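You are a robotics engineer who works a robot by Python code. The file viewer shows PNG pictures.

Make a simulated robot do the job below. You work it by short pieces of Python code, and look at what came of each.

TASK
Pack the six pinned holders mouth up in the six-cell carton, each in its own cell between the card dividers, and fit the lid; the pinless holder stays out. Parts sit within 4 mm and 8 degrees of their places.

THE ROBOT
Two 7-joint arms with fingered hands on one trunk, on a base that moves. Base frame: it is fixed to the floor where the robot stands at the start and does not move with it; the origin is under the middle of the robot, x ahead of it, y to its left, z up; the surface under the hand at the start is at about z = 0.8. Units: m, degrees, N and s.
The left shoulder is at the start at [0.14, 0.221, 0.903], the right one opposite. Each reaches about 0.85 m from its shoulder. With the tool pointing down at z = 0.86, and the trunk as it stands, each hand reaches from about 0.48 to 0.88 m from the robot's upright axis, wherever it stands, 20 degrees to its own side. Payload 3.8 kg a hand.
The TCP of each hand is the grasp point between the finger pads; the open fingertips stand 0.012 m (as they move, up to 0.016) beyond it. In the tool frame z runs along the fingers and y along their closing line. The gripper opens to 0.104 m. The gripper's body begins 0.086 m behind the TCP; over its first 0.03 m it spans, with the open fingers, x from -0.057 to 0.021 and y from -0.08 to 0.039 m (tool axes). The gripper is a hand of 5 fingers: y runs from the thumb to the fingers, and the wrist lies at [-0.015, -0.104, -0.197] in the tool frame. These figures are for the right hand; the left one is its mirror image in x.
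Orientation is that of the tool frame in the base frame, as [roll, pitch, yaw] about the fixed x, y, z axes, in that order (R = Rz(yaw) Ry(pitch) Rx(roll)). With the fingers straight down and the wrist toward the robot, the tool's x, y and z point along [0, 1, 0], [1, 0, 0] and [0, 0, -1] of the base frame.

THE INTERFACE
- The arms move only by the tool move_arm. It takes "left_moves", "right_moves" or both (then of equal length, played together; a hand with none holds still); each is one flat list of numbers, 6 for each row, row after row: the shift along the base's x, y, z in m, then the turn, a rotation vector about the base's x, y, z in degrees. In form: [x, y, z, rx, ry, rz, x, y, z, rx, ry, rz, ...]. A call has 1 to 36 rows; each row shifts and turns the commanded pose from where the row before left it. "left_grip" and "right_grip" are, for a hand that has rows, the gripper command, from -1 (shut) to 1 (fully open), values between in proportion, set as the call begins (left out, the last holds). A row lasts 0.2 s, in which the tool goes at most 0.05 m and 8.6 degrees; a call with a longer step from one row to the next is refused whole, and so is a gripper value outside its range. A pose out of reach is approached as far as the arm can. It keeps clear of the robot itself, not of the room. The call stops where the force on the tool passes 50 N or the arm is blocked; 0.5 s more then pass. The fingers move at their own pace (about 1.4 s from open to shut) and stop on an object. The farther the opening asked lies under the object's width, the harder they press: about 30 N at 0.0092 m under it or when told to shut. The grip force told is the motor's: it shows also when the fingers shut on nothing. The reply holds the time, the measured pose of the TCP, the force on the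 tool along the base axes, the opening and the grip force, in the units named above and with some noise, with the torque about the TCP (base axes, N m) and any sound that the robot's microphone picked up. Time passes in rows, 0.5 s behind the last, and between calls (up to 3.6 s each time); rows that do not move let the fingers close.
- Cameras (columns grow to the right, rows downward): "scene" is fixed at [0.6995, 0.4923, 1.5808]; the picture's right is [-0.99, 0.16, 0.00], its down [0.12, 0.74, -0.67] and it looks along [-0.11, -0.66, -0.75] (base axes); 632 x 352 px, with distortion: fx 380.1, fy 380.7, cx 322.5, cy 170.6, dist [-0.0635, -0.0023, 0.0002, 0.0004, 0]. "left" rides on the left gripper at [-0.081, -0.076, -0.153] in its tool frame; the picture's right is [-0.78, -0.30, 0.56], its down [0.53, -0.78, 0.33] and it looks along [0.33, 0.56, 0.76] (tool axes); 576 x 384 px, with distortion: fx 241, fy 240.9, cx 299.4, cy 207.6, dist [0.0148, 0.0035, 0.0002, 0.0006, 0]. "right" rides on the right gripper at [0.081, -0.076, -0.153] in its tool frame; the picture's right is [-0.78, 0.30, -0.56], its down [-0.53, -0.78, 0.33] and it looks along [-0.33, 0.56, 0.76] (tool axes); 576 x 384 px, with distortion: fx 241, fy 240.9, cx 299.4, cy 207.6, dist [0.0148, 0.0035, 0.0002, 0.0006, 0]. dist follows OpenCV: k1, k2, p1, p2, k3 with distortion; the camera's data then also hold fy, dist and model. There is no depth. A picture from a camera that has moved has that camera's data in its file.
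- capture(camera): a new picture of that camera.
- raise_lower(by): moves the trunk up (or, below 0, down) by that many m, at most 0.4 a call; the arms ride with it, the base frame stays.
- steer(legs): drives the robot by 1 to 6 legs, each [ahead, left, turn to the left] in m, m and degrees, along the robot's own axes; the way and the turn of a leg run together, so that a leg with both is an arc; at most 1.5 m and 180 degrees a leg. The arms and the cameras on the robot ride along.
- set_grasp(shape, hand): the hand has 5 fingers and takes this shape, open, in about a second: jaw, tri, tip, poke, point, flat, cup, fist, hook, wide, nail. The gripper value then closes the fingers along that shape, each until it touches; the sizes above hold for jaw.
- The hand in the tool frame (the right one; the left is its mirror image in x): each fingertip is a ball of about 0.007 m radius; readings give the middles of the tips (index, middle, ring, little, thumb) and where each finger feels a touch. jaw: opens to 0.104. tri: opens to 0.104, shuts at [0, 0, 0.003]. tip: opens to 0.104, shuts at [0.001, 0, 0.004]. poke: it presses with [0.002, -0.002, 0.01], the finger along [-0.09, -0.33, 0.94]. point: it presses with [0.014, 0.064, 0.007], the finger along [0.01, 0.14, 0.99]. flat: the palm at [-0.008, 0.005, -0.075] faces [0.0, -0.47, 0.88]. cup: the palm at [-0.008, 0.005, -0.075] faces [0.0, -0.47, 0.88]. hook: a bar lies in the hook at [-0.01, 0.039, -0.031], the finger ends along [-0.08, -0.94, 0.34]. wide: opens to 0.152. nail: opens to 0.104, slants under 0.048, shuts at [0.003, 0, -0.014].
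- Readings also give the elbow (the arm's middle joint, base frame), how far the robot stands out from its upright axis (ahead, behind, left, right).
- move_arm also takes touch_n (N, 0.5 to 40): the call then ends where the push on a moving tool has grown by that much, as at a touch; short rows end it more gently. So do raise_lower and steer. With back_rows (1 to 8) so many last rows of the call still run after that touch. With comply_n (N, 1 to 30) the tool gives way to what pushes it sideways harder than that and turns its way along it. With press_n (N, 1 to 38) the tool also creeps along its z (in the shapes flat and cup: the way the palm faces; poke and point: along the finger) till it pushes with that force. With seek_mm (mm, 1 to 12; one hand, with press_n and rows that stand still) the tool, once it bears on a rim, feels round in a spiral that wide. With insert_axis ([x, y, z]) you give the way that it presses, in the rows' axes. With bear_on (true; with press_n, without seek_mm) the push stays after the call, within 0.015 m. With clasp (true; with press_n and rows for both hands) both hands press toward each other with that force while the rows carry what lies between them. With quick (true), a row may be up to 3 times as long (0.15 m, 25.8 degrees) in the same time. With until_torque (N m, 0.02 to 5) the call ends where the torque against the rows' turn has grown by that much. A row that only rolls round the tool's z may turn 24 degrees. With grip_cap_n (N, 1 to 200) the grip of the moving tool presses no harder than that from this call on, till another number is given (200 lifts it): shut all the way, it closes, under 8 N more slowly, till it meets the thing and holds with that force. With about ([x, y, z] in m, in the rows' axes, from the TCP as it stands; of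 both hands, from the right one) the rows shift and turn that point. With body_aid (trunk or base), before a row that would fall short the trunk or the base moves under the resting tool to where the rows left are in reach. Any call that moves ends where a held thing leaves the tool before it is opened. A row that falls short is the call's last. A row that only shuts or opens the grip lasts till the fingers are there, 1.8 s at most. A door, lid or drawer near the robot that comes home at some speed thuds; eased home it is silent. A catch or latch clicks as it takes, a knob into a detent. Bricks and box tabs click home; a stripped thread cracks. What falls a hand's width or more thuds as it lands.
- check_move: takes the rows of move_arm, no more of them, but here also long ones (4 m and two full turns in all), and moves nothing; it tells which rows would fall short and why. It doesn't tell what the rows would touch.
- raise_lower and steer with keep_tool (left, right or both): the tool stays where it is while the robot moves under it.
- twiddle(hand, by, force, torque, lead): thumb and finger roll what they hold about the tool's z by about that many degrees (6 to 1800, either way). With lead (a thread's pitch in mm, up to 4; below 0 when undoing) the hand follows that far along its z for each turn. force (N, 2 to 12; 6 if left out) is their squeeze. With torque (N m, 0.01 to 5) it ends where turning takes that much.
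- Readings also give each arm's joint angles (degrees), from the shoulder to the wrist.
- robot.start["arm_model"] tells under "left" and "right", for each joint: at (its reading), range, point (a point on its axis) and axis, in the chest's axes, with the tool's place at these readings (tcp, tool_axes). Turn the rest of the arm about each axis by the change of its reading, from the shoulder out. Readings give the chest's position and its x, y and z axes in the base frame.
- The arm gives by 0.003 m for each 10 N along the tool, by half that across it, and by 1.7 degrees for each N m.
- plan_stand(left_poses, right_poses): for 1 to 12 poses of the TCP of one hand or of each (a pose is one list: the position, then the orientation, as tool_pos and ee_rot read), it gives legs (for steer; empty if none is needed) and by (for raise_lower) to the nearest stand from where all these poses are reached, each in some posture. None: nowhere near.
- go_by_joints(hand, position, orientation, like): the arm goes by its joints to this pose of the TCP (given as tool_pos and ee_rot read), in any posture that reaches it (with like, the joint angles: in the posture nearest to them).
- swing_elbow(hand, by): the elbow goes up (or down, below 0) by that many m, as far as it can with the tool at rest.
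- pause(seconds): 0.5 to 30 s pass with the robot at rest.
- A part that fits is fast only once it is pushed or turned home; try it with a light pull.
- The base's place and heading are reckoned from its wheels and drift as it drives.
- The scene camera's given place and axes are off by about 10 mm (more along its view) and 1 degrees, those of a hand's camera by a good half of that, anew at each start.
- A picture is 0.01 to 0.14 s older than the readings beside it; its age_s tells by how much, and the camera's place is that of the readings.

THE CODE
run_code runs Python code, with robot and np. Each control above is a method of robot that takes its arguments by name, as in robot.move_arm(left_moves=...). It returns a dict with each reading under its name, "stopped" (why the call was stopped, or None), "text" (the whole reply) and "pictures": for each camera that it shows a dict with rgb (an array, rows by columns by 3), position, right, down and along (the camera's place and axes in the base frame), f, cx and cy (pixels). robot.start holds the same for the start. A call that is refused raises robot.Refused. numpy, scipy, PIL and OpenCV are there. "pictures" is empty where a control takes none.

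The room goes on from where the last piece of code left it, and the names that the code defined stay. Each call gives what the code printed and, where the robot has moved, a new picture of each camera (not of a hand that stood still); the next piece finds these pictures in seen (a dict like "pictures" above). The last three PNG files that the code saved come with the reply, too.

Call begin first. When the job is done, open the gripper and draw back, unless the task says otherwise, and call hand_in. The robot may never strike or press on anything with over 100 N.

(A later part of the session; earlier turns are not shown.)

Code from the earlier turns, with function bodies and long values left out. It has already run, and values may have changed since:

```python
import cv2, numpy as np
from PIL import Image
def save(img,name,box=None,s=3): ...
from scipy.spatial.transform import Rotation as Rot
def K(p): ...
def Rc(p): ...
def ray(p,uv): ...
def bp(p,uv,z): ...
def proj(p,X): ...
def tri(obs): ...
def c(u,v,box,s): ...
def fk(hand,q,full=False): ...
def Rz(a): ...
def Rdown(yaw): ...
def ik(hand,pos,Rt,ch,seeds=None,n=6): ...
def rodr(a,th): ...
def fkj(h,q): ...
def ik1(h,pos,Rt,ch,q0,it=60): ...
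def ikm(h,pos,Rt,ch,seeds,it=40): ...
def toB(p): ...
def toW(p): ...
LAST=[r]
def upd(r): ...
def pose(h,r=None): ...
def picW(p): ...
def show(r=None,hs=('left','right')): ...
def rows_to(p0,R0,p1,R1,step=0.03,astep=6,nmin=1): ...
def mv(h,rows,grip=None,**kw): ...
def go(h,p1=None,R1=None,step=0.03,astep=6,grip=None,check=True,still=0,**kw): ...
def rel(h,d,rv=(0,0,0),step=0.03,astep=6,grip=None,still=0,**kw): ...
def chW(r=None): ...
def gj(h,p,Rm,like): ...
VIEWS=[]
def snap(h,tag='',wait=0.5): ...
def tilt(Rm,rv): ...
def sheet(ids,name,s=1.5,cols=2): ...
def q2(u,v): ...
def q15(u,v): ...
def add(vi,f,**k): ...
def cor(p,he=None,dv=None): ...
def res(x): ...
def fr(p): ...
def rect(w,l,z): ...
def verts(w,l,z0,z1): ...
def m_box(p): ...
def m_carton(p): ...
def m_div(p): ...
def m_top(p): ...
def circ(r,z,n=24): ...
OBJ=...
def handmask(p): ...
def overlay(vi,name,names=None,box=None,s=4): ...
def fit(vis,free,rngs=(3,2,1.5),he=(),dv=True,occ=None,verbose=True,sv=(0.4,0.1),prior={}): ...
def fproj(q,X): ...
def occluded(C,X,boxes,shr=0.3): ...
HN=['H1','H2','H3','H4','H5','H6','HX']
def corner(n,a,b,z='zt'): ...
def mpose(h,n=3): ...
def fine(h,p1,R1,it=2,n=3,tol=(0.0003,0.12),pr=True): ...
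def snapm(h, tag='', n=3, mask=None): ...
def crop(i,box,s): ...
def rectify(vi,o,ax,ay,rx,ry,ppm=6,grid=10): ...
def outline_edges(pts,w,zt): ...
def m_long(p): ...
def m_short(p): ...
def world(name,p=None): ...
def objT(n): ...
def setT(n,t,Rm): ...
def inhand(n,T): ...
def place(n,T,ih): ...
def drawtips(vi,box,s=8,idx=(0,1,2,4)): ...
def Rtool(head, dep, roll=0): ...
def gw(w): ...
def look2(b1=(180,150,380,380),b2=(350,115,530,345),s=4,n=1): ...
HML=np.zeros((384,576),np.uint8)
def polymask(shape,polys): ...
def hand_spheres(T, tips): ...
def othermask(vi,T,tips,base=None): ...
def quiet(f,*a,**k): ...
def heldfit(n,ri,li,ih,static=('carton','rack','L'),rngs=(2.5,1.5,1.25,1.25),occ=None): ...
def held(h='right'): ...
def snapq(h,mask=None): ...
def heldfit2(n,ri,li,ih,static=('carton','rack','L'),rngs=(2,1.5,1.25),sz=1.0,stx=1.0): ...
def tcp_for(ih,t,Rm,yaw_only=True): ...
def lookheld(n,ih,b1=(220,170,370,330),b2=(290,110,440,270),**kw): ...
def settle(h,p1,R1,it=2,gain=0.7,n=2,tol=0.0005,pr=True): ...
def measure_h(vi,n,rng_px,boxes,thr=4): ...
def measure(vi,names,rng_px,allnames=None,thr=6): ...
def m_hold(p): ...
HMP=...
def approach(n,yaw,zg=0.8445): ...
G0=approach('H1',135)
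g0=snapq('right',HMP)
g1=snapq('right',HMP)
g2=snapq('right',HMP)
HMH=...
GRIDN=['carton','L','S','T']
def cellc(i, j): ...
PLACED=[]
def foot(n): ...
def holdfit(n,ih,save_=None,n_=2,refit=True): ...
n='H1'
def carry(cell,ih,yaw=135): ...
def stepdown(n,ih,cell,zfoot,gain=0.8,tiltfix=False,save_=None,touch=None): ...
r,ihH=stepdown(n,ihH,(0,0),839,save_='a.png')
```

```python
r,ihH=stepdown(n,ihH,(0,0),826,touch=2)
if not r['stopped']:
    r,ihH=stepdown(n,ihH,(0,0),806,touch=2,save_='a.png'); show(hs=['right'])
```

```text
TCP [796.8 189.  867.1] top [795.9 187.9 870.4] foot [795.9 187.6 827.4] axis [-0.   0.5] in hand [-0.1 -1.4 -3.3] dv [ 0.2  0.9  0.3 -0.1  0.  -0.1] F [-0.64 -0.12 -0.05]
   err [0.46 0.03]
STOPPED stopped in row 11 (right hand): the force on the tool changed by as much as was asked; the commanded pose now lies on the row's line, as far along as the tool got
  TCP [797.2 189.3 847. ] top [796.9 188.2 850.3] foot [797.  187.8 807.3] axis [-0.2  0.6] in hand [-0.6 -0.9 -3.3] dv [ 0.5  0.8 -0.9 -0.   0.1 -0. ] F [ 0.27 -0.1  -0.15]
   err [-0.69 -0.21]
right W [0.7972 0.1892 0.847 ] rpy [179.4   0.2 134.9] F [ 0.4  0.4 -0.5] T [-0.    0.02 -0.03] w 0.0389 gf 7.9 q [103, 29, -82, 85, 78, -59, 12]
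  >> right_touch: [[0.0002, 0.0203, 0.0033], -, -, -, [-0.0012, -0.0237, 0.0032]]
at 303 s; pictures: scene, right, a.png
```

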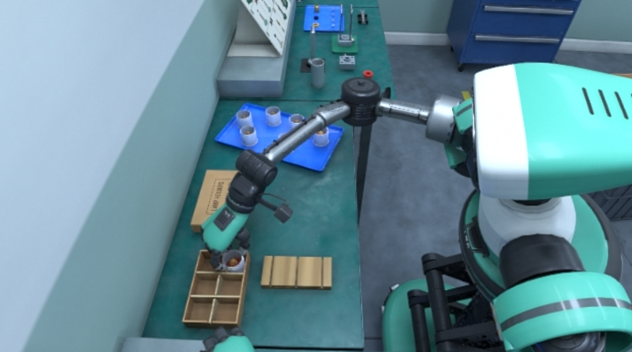

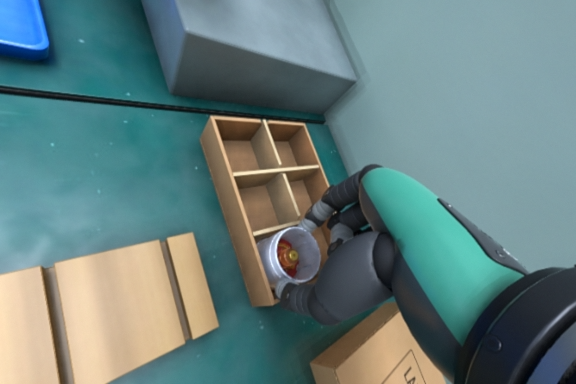

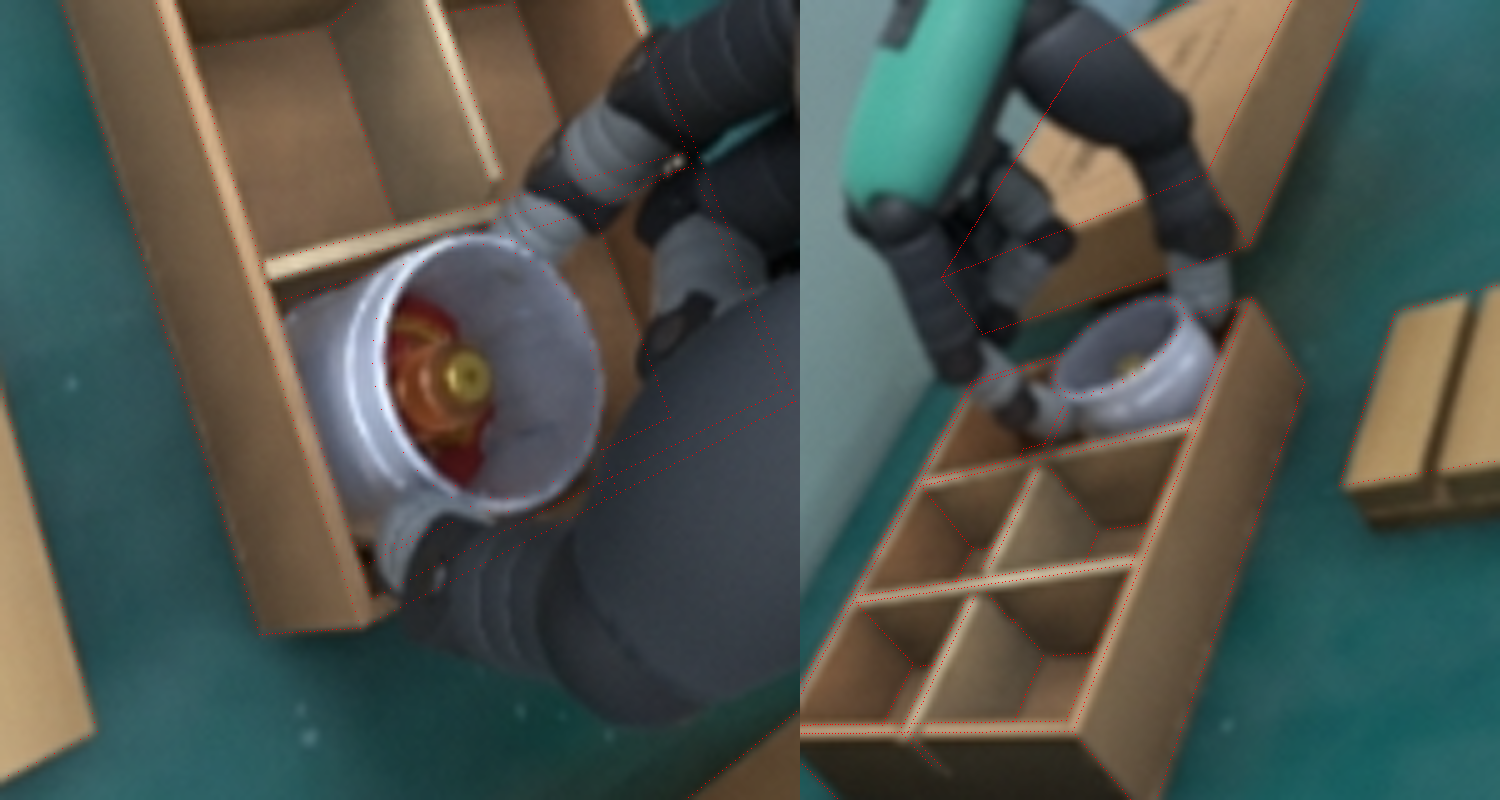

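```python
def release_check(n,cell):
    r=rel('right',[0,0,0],grip=gw(0.049),still=1); show(hs=['right'])
    r=rel('right',[0,0,0.016],step=0.004); r=rel('right',[0,0,0.04],step=0.012,grip=gw(0.062))
    c_=cellc(*cell)[0]; OBJ[n][1].update(u=c_[0],v=c_[1],zt=846.5,tx=0,ty=0)
    if n not in PLACED: PLACED.append(n)
    go('right',[0.81,0.19,0.915],Rdown(110)); a=snapm('right',mask=HMP,n=1)
    go('right',[0.80,0.11,0.915],Rdown(125)); b=snapm('right',mask=HMP,n=1)
    occ=GRIDN+['lid','rack']+PLACED
    quiet(fit,[a,b],{'carton':['u','v','yaw'],'rack':[],'lid':[]},rngs=(2.5,1.25),occ=occ)
    fit([a,b],{'carton':['u','v','yaw'],'L':['u','v','yaw'],'S':['u','v','yaw'],'T':['u','v','yaw'],'rack':[],'lid':[],**{h:['u','v','zt','tx','ty'] for h in PLACED}},rngs=(2.5,1.5,1.25),occ=occ,verbose=False,prior={(h,k):(0,1.5) for h in PLACED for k in('tx','ty')})
    Image.fromarray(np.hstack([overlay(a,None,names=occ,box=(140,110,340,340),s=4),overlay(b,None,names=occ,box=(120,70,340,300),s=4)])).save('a.png')
release_check('H1',(0,0))
```

```text
right W [0.7973 0.1885 0.8473] rpy [179.4   0.2 134.9] F [1.1 0.4 1.5] T [0.01 0.01 0.02] w 0.0471 gf 0.1 q [103, 29, -82, 84, 78, -59, 12]
  >> right_touch: [[0.0027, 0.032, 0.0114], -, -, -, [0.0027, -0.0376, 0.0111]]
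carton {'u': 821.43, 'v': 238.94, 'yaw': -0.52, 'w': 108.32, 'l': 160.67, 't': 3.07, 'zt': 835.53, 'zb': 800.21, 'zf': 802.35}
L {'u': 821.39, 'v': 239.47, 'yaw': -0.11, 'zt': 835.62, 'tx': 0.21, 'ty': 0.35, 'w': 3.1, 'h': 32.8}
S {'u': 821.6, 'v': 214.23, 'yaw': 89.22, 'zt': 835.38, 'tx': 0.32, 'ty': 0.01, 'w': 3.1, 'h': 32.8}
T {'u': 821.28, 'v': 265.37, 'yaw': 90.23, 'zt': 835.4, 'tx': 0.17, 'ty': 1.11, 'w': 3.1, 'h': 32.8}
H1 {'u': 796.5, 'v': 186.87, 'yaw': -0.1, 'r': 21.76, 'zt': 846.35, 't': 1.9, 'rf': 23.17, 'h': 41.1, 'tx': -0.14, 'ty': 0.2}
at 310 s; pictures: scene, right, a.png
```

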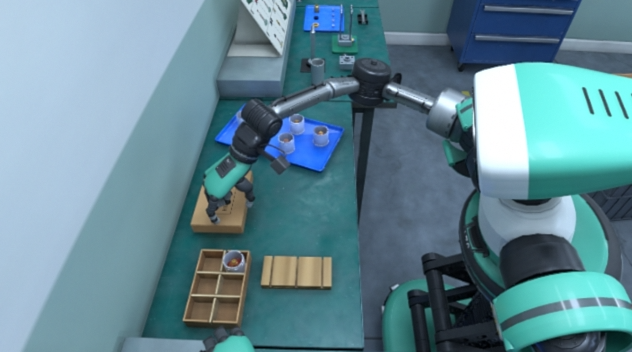

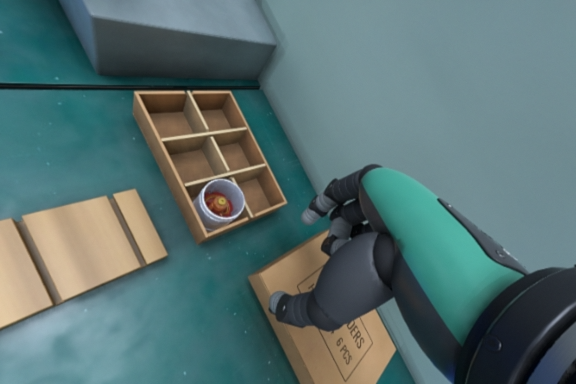

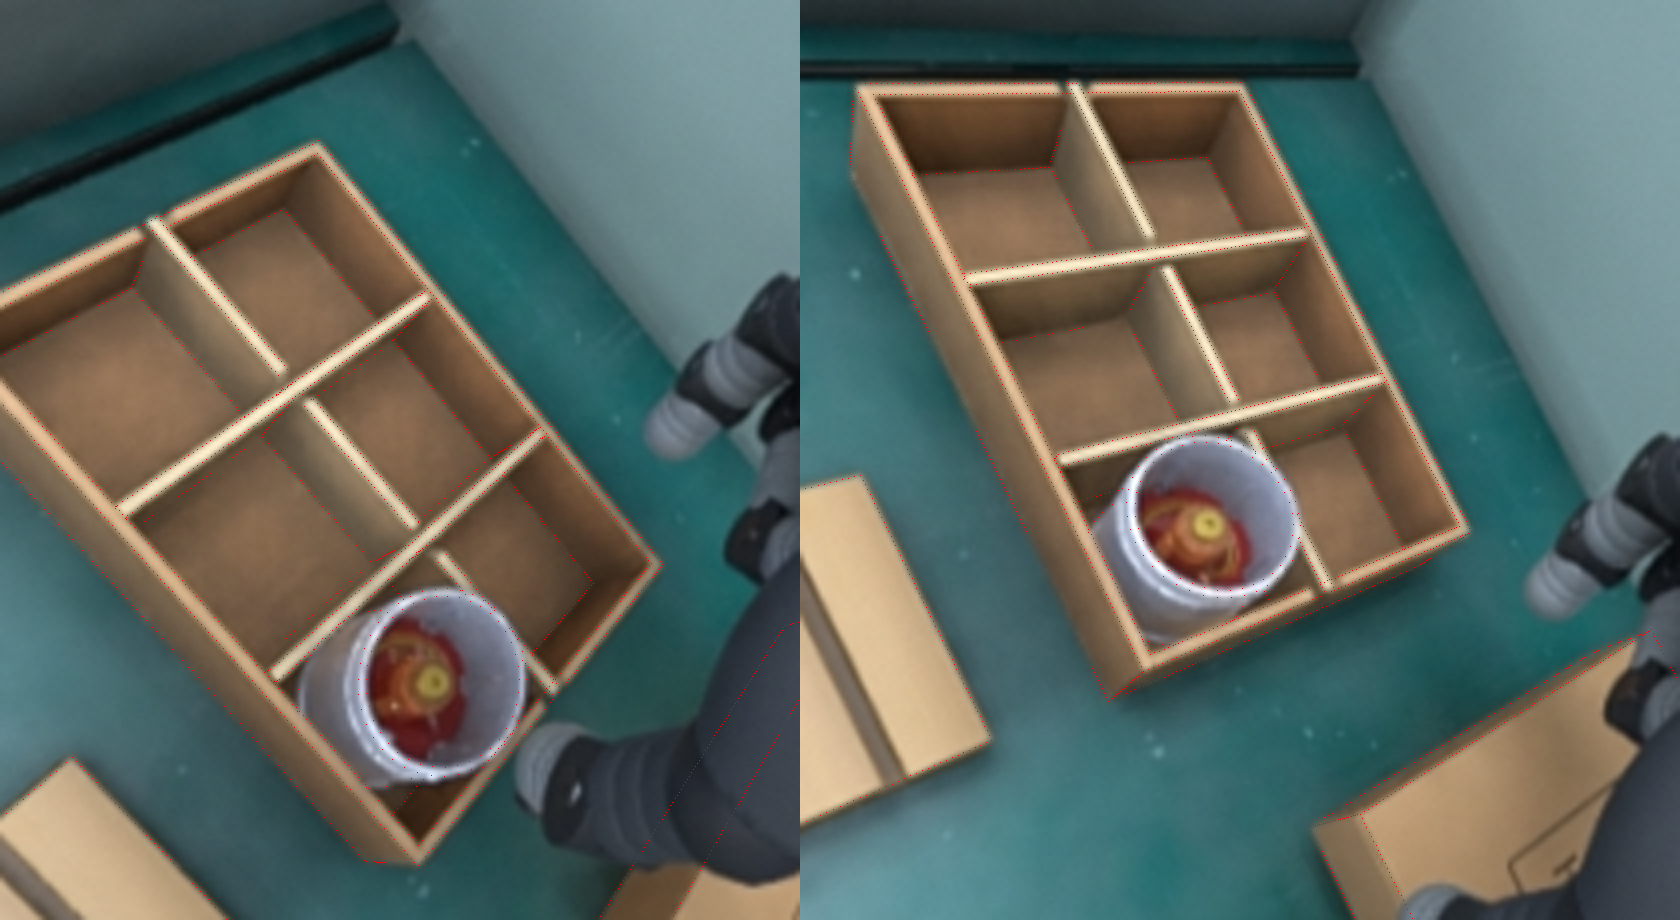

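```python
def pick(n,yaw):
    go('right',[0.72,-0.10,0.92],Rdown(yaw),grip=gw(0.062))
    G0=approach(n,yaw,zg=0.846)
    assert 0.8445<G0[0][2]<0.8472, G0
    g0=snapq('right',HMP)
    r=rel('right',[0,0,0],grip=-1,grip_cap_n=8,still=6); show(hs=['right']); assert held() and 0.035<r['right_grip_width']<0.044
    r=rel('right',[0,0,0.005],step=0.002); upd(robot.pause(seconds=1.5)); assert held()
    g2=snapq('right',HMP)
    Image.fromarray(np.hstack([crop(i,(220,190,340,320),4) for i in [g0,g2]])).save('b.png')
    return inhand(n,G0)
def put(n,cell,ih):
    carry(cell,ih)
    a,ih=holdfit(n,ih)
    r,ih=stepdown(n,ih,cell,847,tiltfix=True)
    r,ih=stepdown(n,ih,cell,841)
    e=cellc(*cell)[0]-foot(n)[:2]
    if np.abs(e).max()>0.9:
        r,ih=stepdown(n,ih,cell,838.5,gain=0.6); e=cellc(*cell)[0]-foot(n)[:2]
    assert np.abs(e).max()<1.3
    r,ih=stepdown(n,ih,cell,824,touch=2,gain=0.6); assert not r['stopped']
    zf=foot(n)[2]-(pose('right')[0][2]*1000-848.8)
    r,ih=stepdown(n,ih,cell,zf,touch=2,gain=0.6,save_='c.png'); show(hs=['right'])
    assert foot(n)[2]<810
    return ih
n='H2'; ihH=pick(n,135); ihH=put(n,(0,1),ihH)
```

```text
H2 {'u': 615.71, 'v': -230.7, 'yaw': 0.0, 'r': 21.76, 'zt': 848.0, 't': 1.9, 'rf': 23.17, 'h': 41.1, 'tx': 0.0, 'ty': 0.0}
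shift of holder [-0.94 -0.24] TCP [ 615.  -231.2  872.5]
right W [ 0.617  -0.2295  0.8451] rpy [-179.8    0.   134.9] F [0.5 0.3 0.4] T [-0.02 -0.01 -0.02] w 0.0611 gf 0.0 q [93, 101, -75, 108, 118, -62, -44]
settle right [ 617.19 -231.3   847.1 ] err mm [-1.1  0.7 -1.1] deg [ 0.14 -0.    0.1 ] F [-0.17  0.63  0.05  0.    0.   -0.04]
right W [ 0.6172 -0.2313  0.847 ] rpy [-179.9    0.1  134.9] F [-1.2  0.2  0.1] T [0.01 0.02 0.  ] w 0.0373 gf 8.0 q [93, 102, -75, 108, 118, -62, -44]
  >> right_touch: [[0.0008, 0.0198, 0.0034], -, -, -, [-0.0004, -0.0239, 0.003]]
right W [0.7958 0.2384 0.8969] rpy [-179.8    0.1  135. ] F [-0.5 -0.3 -0.2] T [-0.    0.02 -0.02] w 0.0373 gf 7.6 q [108, 20, -80, 78, 80, -64, 14]
  >> right_touch: [[0.0005, 0.0202, 0.0041], -, -, -, [-0.0004, -0.0234, 0.0033]]
  TCP [795.8 238.2 897.2] top [795.5 237.9 898.1] foot [795.  237.4 855.1] axis [0.7 0.5] in hand [-0.  -0.5 -0.9] dv [-0.1 -0.2  0.3  0.   0.   0.1] F [ 0.13 -0.69  0.1 ]
  TCP [795.  240.6 888.4] top [795.  239.2 889.3] foot [794.9 239.3 846.3] axis [ 0.2 -0.1] in hand [-1.  -0.9 -0.9] dv [ 0.5  0.3  0.3 -0.   0.   0. ] F [-0.11  0.03  0.05]
   err [0.2 0.6]
  TCP [797.9 241.  882.4] top [796.2 239.7 883.3] foot [796.  239.7 840.3] axis [ 0.3 -0. ] in hand [ 0.2 -2.2 -1. ] dv [-0.4  0.5 -1.1 -0.1 -0.1  0. ] F [0.59 0.92 0.15]
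   err [-0.89  0.21]
  TCP [795.3 240.6 865.9] top [795.5 239.1 866.8] foot [795.7 238.8 823.8] axis [-0.2  0.4] in hand [-1.2 -0.9 -1. ] dv [ 0.2  0.3 -0.6 -0.  -0.   0. ] F [-0.04  0.2  -0.35]
   err [-0.61  1.12]
  TCP [795.4 241.5 849.6] top [794.1 239.9 850.6] foot [793.3 239.5 807.6] axis [1.  0.6] in hand [-0.2 -2.1 -0.9] dv [-0.3  0.8 -0.5 -0.1 -0.1  0. ] F [-0.06  0.34 -0.05]
   err [1.78 0.47]
right W [0.7954 0.2415 0.8497] rpy [179.4   0.  135.1] F [0.6 0.3 0.4] T [ 0.03 -0.    0.01] w 0.0371 gf 8.0 q [104, 21, -83, 80, 77, -59, 16]
  >> right_touch: [[-0.0013, 0.0196, 0.0037], -, -, -, [-0.0002, -0.0228, 0.0032]]
at 347 s; pictures: scene, right, b.png, c.png
```

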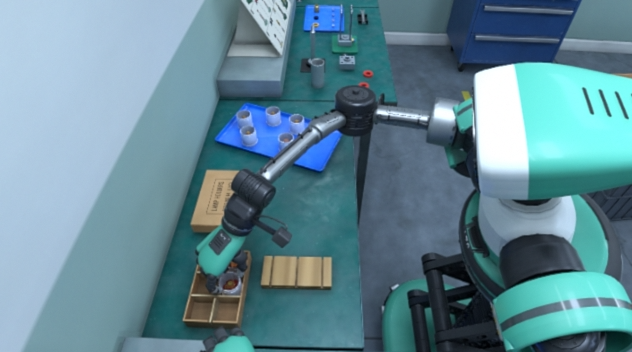

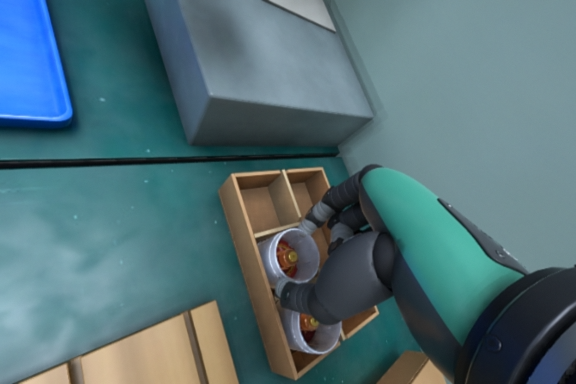

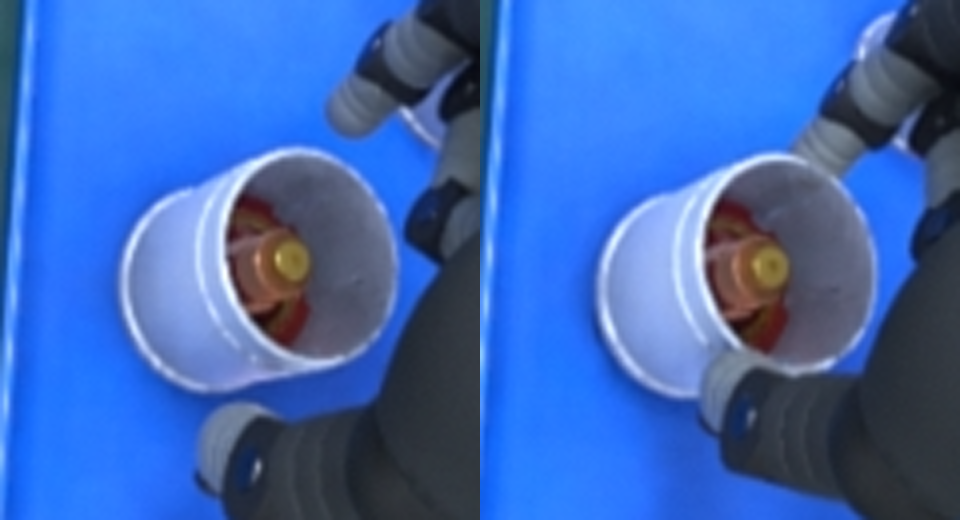

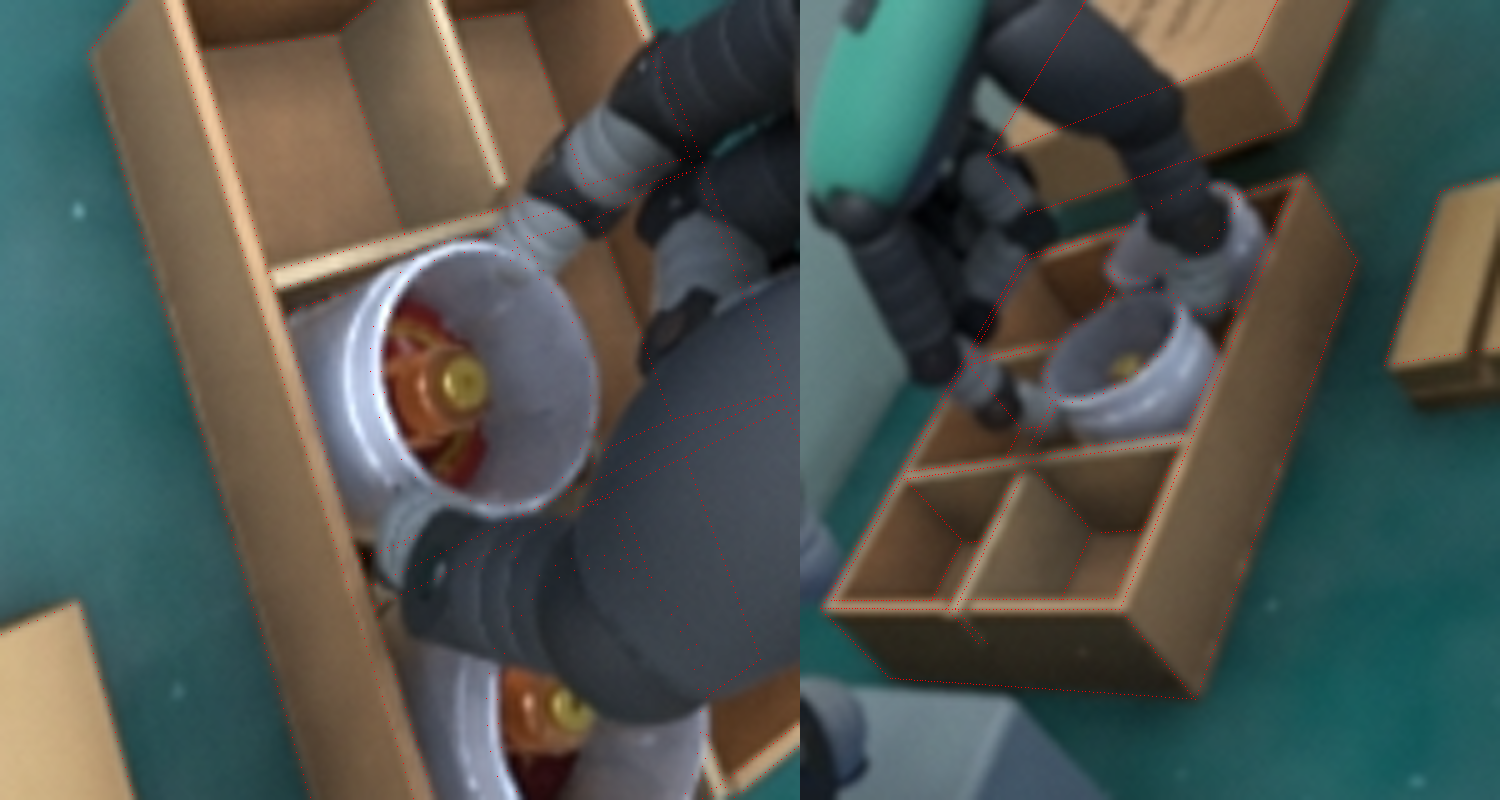

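```python
rel('right',[0.0004,0.0,-0.001]); release_check('H2',(0,1))
```

```text
right W [0.7952 0.2414 0.8481] rpy [179.4   0.  135.1] F [ 0.2 -0.2  0.5] T [-0.05  0.    0.01] w 0.0496 gf 0.1 q [104, 20, -83, 79, 77, -59, 16]
carton {'u': 821.56, 'v': 238.91, 'yaw': -0.52, 'w': 108.32, 'l': 160.67, 't': 3.07, 'zt': 835.53, 'zb': 800.21, 'zf': 802.35}
L {'u': 821.53, 'v': 239.33, 'yaw': -0.14, 'zt': 835.62, 'tx': 0.21, 'ty': 0.35, 'w': 3.1, 'h': 32.8}
S {'u': 821.34, 'v': 214.2, 'yaw': 89.22, 'zt': 835.38, 'tx': 0.32, 'ty': 0.01, 'w': 3.1, 'h': 32.8}
T {'u': 821.49, 'v': 265.3, 'yaw': 90.28, 'zt': 835.4, 'tx': 0.17, 'ty': 1.11, 'w': 3.1, 'h': 32.8}
H1 {'u': 796.57, 'v': 186.77, 'yaw': -0.1, 'r': 21.76, 'zt': 846.51, 't': 1.9, 'rf': 23.17, 'h': 41.1, 'tx': 0.0, 'ty': 0.24}
H2 {'u': 796.7, 'v': 239.21, 'yaw': 0.2, 'r': 21.76, 'zt': 846.5, 't': 1.9, 'rf': 23.17, 'h': 41.1, 'tx': 0.16, 'ty': 0.29}
at 355 s; pictures: scene, right, a.png
```

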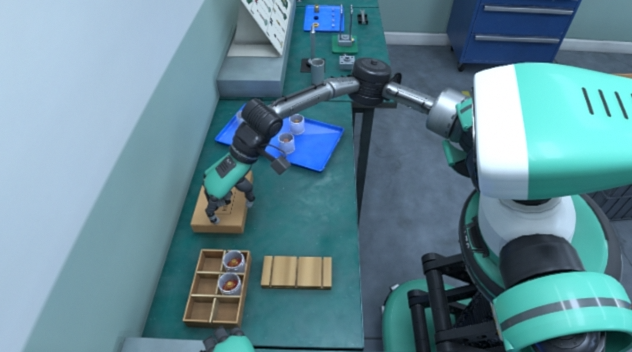

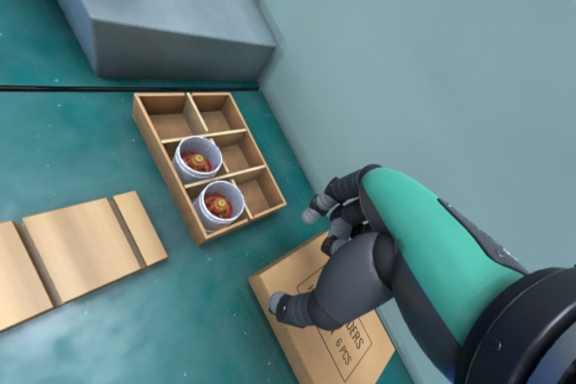

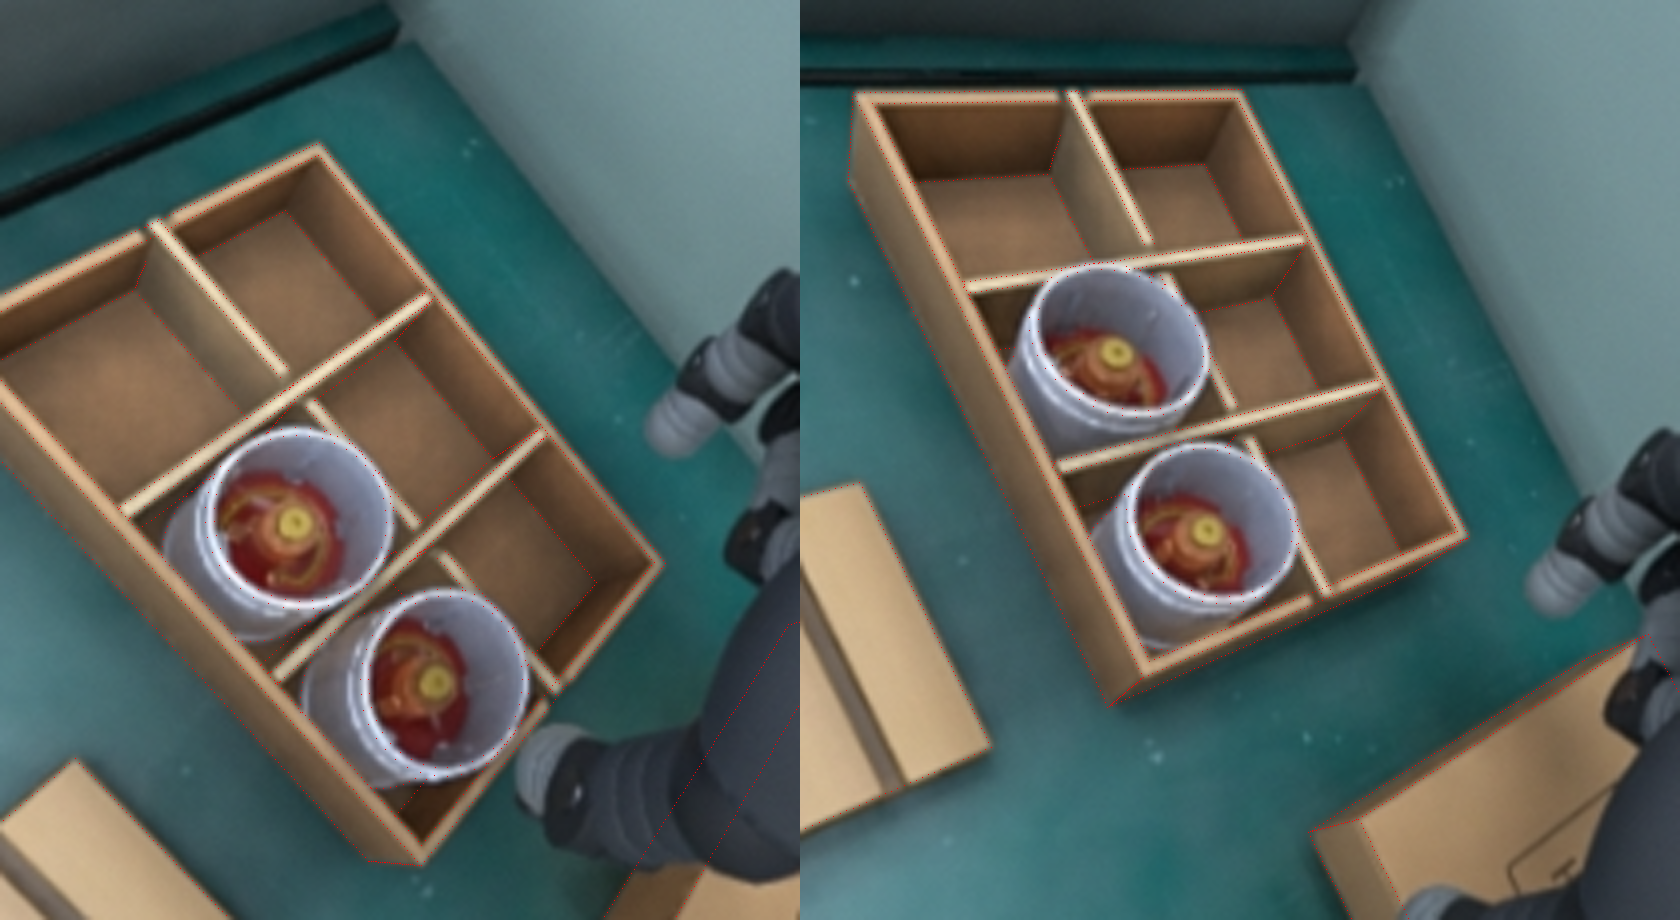

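```python
n='H3'; ihH=pick(n,135); ihH=put(n,(1,0),ihH); release_check(n,(1,0))
```

```text
H3 {'u': 690.49, 'v': -279.02, 'yaw': 0.0, 'r': 21.76, 'zt': 848.0, 't': 1.9, 'rf': 23.17, 'h': 41.1, 'tx': 0.0, 'ty': 0.0}
shift of holder [0.91 1.34] TCP [ 689.3 -279.   871.4]
right W [ 0.6896 -0.2794  0.8459] rpy [-179.8   -0.1  135.3] F [0.1 0.5 0.4] T [0.01 0.   0.  ] w 0.0612 gf 0.0 q [89, 85, -69, 83, 117, -69, -52]
settle right [ 690.11 -279.62  845.8 ] err mm [0.02 0.06 0.2 ] deg [0.   0.28 0.2 ] F [ 0.23  0.14  0.4  -0.    0.    0.02]
right W [ 0.6901 -0.2796  0.8459] rpy [179.7   0.2 134.8] F [0.4 0.4 0.3] T [ 0.01 -0.03 -0.01] w 0.0394 gf 8.1 q [89, 86, -69, 84, 117, -68, -52]
  >> right_touch: [[0.0022, 0.0204, 0.004], -, -, -, [-0.0009, -0.0224, 0.003]]
right W [0.8463 0.1868 0.8975] rpy [-179.7    0.   134.8] F [-0.1 -0.5 -0.5] T [ 0.    0.04 -0.01] w 0.0375 gf 8.3 q [105, 20, -75, 66, 82, -66, 0]
  >> right_touch: [[0.0014, 0.0195, 0.0045], -, -, -, [-0.0018, -0.0228, 0.0031]]
  TCP [846.3 186.9 897.4] top [846.3 184.6 899.6] foot [845.5 184.1 856.6] axis [1.  0.6] in hand [-1.6 -1.6 -2.2] dv [ 0.5  1.1 -0.7 -0.1  0.1 -0.1] F [ 0.27 -0.1  -0.35]
  TCP [846.2 186.9 888.2] top [846.7 185.7 890.5] foot [846.4 185.6 847.5] axis [0.4 0.2] in hand [-1.2 -0.5 -2.2] dv [ 0.6  0.4  0.   0.   0.  -0.1] F [ 0.15  0.28 -0.15]
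   err [1.13 1.27]
  TCP [847.7 188.7 881.4] top [848.1 187.  883.6] foot [847.9 186.8 840.6] axis [0.2 0.3] in hand [-1.4 -0.9 -2.2] dv [ 0.7  0.8 -0.4  0.   0.  -0.1] F [-0.15  0.53  0.2 ]
   err [-0.35  0.07]
  TCP [847.9 188.6 865.8] top [848.4 187.5 867.9] foot [848.3 187.3 824.9] axis [0.1 0.3] in hand [-1.2 -0.5 -2.2] dv [ 0.6  0.4 -0.2  0.1  0.  -0.1] F [ 0.31  0.26 -0.35]
   err [-0.71 -0.41]
  TCP [846.8 188.5 848.6] top [847.7 187.1 850.7] foot [847.5 186.8 807.7] axis [0.4 0.4] in hand [-1.7 -0.3 -2.2] dv [ 0.8  0.2 -0.3 -0.1  0.1 -0.2] F [ 0.33  0.42 -0.2 ]
   err [0.1  0.03]
right W [0.8468 0.1886 0.8486] rpy [179.6   0.1 134.7] F [ 0.2  0.7 -0.1] T [ 0.01 -0.04  0.03] w 0.0382 gf 8.2 q [101, 21, -77, 68, 80, -60, 1]
  >> right_touch: [[0.001, 0.0204, 0.0036], -, -, -, [-0.0009, -0.0226, 0.003]]
right W [0.8468 0.1885 0.8487] rpy [179.6   0.1 134.7] F [0.3 0.8 0. ] T [-0.   -0.03 -0.05] w 0.0484 gf 0.1 q [101, 21, -77, 68, 80, -60, 1]
carton {'u': 821.28, 'v': 239.03, 'yaw': -0.46, 'w': 108.32, 'l': 160.67, 't': 3.07, 'zt': 835.53, 'zb': 800.21, 'zf': 802.35}
L {'u': 821.2, 'v': 239.45, 'yaw': -0.07, 'zt': 835.62, 'tx': 0.21, 'ty': 0.35, 'w': 3.1, 'h': 32.8}
S {'u': 821.4, 'v': 213.83, 'yaw': 89.73, 'zt': 835.38, 'tx': 0.32, 'ty': 0.01, 'w': 3.1, 'h': 32.8}
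T {'u': 821.3, 'v': 265.46, 'yaw': 90.32, 'zt': 835.4, 'tx': 0.17, 'ty': 1.11, 'w': 3.1, 'h': 32.8}
H1 {'u': 796.36, 'v': 186.95, 'yaw': -0.1, 'r': 21.76, 'zt': 846.35, 't': 1.9, 'rf': 23.17, 'h': 41.1, 'tx': -0.06, 'ty': 0.22}
H2 {'u': 796.44, 'v': 239.41, 'yaw': 0.2, 'r': 21.76, 'zt': 846.33, 't': 1.9, 'rf': 23.17, 'h': 41.1, 'tx': 0.01, 'ty': 0.1}
H3 {'u': 848.12, 'v': 186.65, 'yaw': -0.1, 'r': 21.76, 'zt': 846.03, 't': 1.9, 'rf': 23.17, 'h': 41.1, 'tx': 0.03, 'ty': -0.07}
at 400 s; pictures: scene, b.png, c.png, a.png
```

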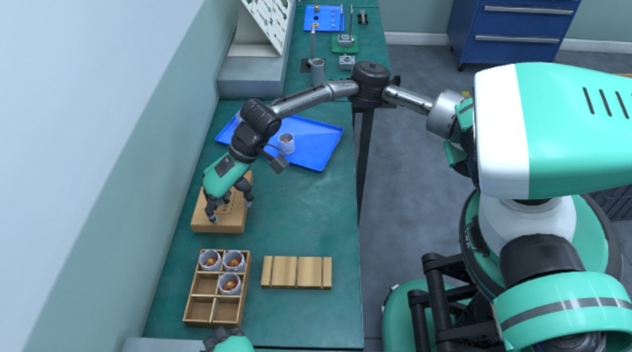

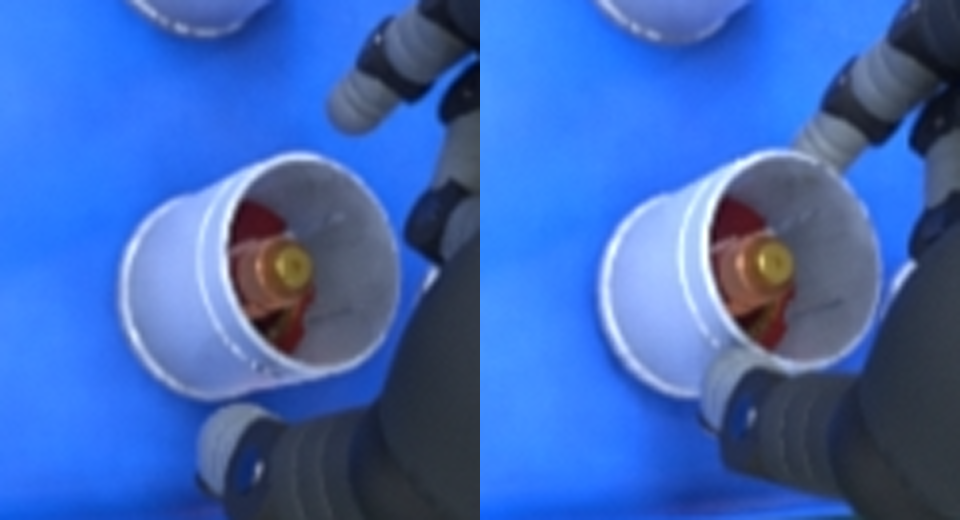

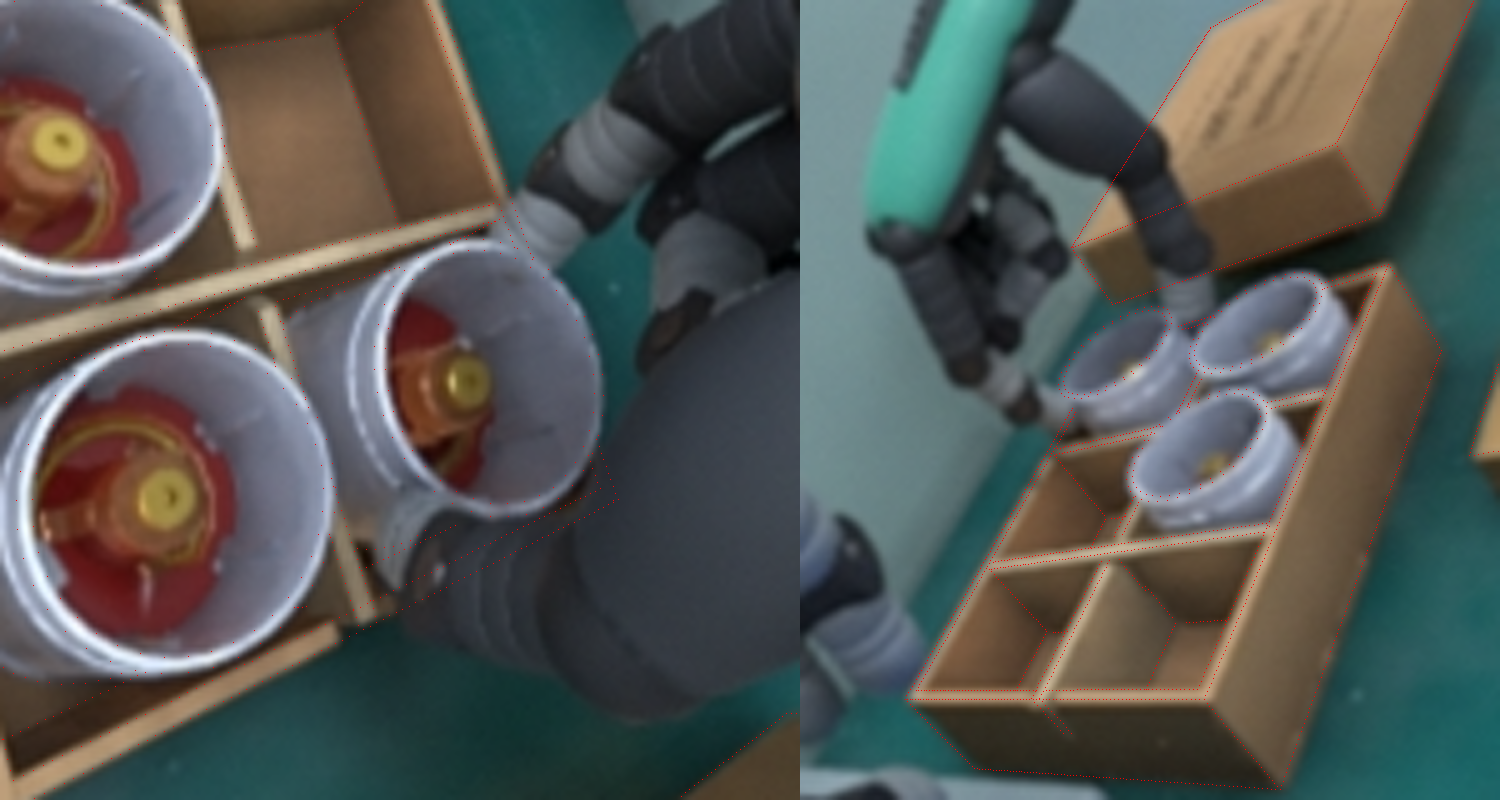

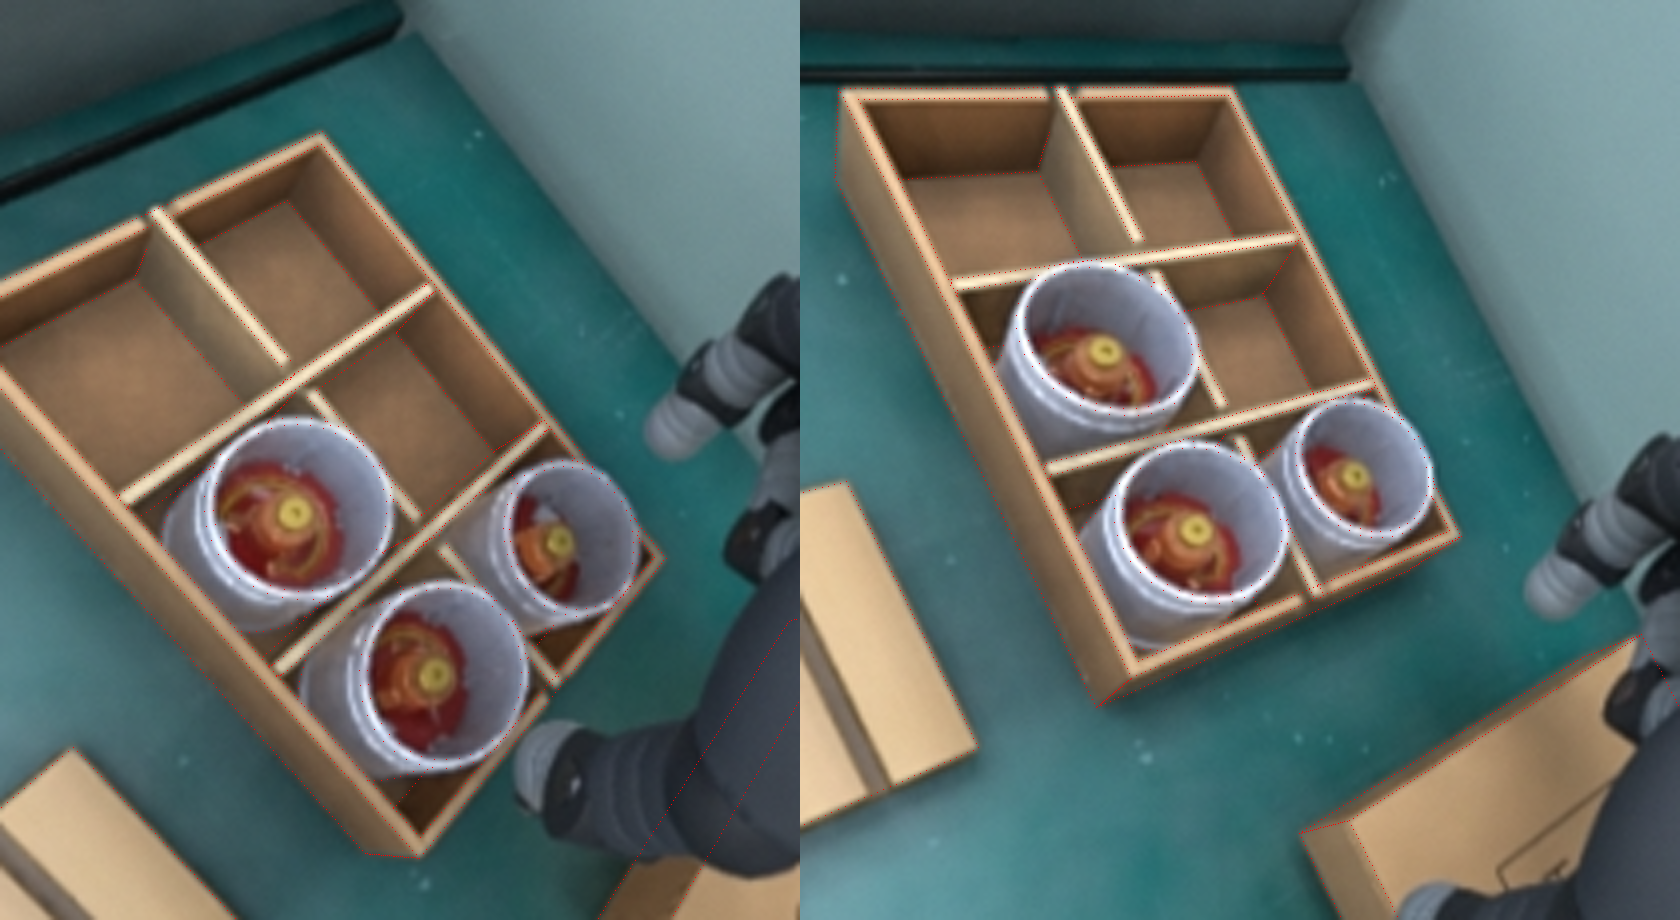

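```python
n='H4'; ihH=pick(n,125); ihH=put(n,(1,1),ihH); release_check(n,(1,1))
```

```text
H4 {'u': 763.39, 'v': -315.87, 'yaw': 0.0, 'r': 21.76, 'zt': 848.0, 't': 1.9, 'rf': 23.17, 'h': 41.1, 'tx': 0.0, 'ty': 0.0}
shift of holder [-0.58  0.5 ] TCP [ 762.3 -316.5  870.5]
right W [ 0.7643 -0.3168  0.8474] rpy [-179.8    0.1  124.9] F [ 0.2 -0.2  0. ] T [-0.01 -0.02 -0.02] w 0.0613 gf 0.0 q [93, 70, -67, 61, 108, -71, -49]
settle right [ 762.51 -316.85  845.6 ] err mm [1.11 0.78 0.4 ] deg [ 0.2  -0.11  0.1 ] F [-0.36  0.29 -0.4   0.    0.    0.02]
right W [ 0.7625 -0.3168  0.8455] rpy [-179.8    0.1  124.9] F [ 0.1 -0.2  0.3] T [ 0.01  0.   -0.01] w 0.0375 gf 7.7 q [92, 71, -67, 62, 108, -71, -49]
  >> right_touch: [[0.0, 0.0192, 0.0044], -, -, -, [0.0011, -0.0232, 0.0029]]
right W [0.8484 0.2382 0.8958] rpy [-179.8    0.2  135.2] F [-0.  -0.4 -0.3] T [ 0.01 -0.02 -0.02] w 0.0366 gf 8.2 q [107, 11, -78, 59, 82, -64, 2]
  >> right_touch: [[-0.0006, 0.0213, 0.0036], -, -, -, [0.0007, -0.022, 0.0023]]
  TCP [847.9 238.3 896.1] top [847.9 237.2 898.5] foot [847.2 236.8 855.5] axis [1.  0.5] in hand [-0.8 -0.8 -2.4] dv [ 0.1  0.5 -0.5  0.  -0.  -0. ] F [-0.13 -0.38 -0.65]
  TCP [846.3 240.3 888.3] top [847.2 238.8 890.6] foot [847.2 238.7 847.6] axis [-0.   0.2] in hand [-1.7 -0.3 -2.3] dv [ 0.5  0.9  0.6  0.   0.  -0.2] F [-0.11  0.03 -0.25]
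   err [0.34 0.94]
  TCP [846.8 241.  881.2] top [847.5 240.1 883.5] foot [847.7 240.  840.5] axis [-0.2  0.1] in hand [-1.2 -0.1 -2.3] dv [ 0.3  0.4  0.   0.1  0.  -0.2] F [-0.27  0.1  -0.3 ]
   err [-0.09 -0.36]
  TCP [847.5 241.5 865.6] top [847.1 239.8 867.7] foot [847.2 239.7 824.7] axis [-0.   0.1] in hand [-1.  -1.4 -2.2] dv [-0.2  1.3  0.1  0.  -0.  -0.2] F [ 0.34 -0.19 -0.25]
   err [ 0.41 -0.03]
  TCP [847.1 240.2 847.8] top [847.5 239.4 849.9] foot [847.6 239.4 806.9] axis [-0.1 -0. ] in hand [-0.9 -0.3 -2.1] dv [ 0.1  0.4 -0.4  0.1 -0.  -0.1] F [-0.73  0.63  0.25]
   err [0.02 0.28]
right W [0.8471 0.2402 0.8478] rpy [179.2   0.4 135.1] F [-0.8  0.7 -0.3] T [-0.03 -0.01 -0.02] w 0.0366 gf 8.0 q [103, 13, -81, 62, 80, -58, 4]
  >> right_touch: [[-0.001, 0.021, 0.0043], -, -, -, [0.0005, -0.0221, 0.0028]]
right W [0.8474 0.2403 0.8476] rpy [179.2   0.4 135.2] F [0.9 0.8 0.9] T [-0.05  0.02  0.04] w 0.0516 gf 0.1 q [103, 13, -81, 62, 80, -58, 4]
  >> right_touch: [-, -, -, -, [0.0011, -0.0394, 0.0113]]
carton {'u': 821.3, 'v': 238.92, 'yaw': -0.49, 'w': 108.32, 'l': 160.67, 't': 3.07, 'zt': 835.53, 'zb': 800.21, 'zf': 802.35}
L {'u': 821.07, 'v': 238.2, 'yaw': -0.41, 'zt': 835.62, 'tx': 0.21, 'ty': 0.35, 'w': 3.1, 'h': 32.8}
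S {'u': 821.4, 'v': 213.06, 'yaw': 91.97, 'zt': 835.38, 'tx': 0.32, 'ty': 0.01, 'w': 3.1, 'h': 32.8}
T {'u': 821.3, 'v': 265.04, 'yaw': 91.52, 'zt': 835.4, 'tx': 0.17, 'ty': 1.11, 'w': 3.1, 'h': 32.8}
H1 {'u': 796.33, 'v': 186.85, 'yaw': -0.1, 'r': 21.76, 'zt': 846.46, 't': 1.9, 'rf': 23.17, 'h': 41.1, 'tx': 0.06, 'ty': 0.13}
H2 {'u': 796.49, 'v': 239.3, 'yaw': 0.2, 'r': 21.76, 'zt': 846.45, 't': 1.9, 'rf': 23.17, 'h': 41.1, 'tx': 0.01, 'ty': 0.1}
H3 {'u': 848.07, 'v': 186.52, 'yaw': -0.1, 'r': 21.76, 'zt': 846.27, 't': 1.9, 'rf': 23.17, 'h': 41.1, 'tx': 0.11, 'ty': -0.02}
H4 {'u': 848.35, 'v': 239.58, 'yaw': 10.21, 'r': 21.76, 'zt': 846.3, 't': 1.9, 'rf': 23.17, 'h': 41.1, 'tx': 0.05, 'ty': 0.09}
at 446 s; pictures: scene, b.png, c.png, a.png
```

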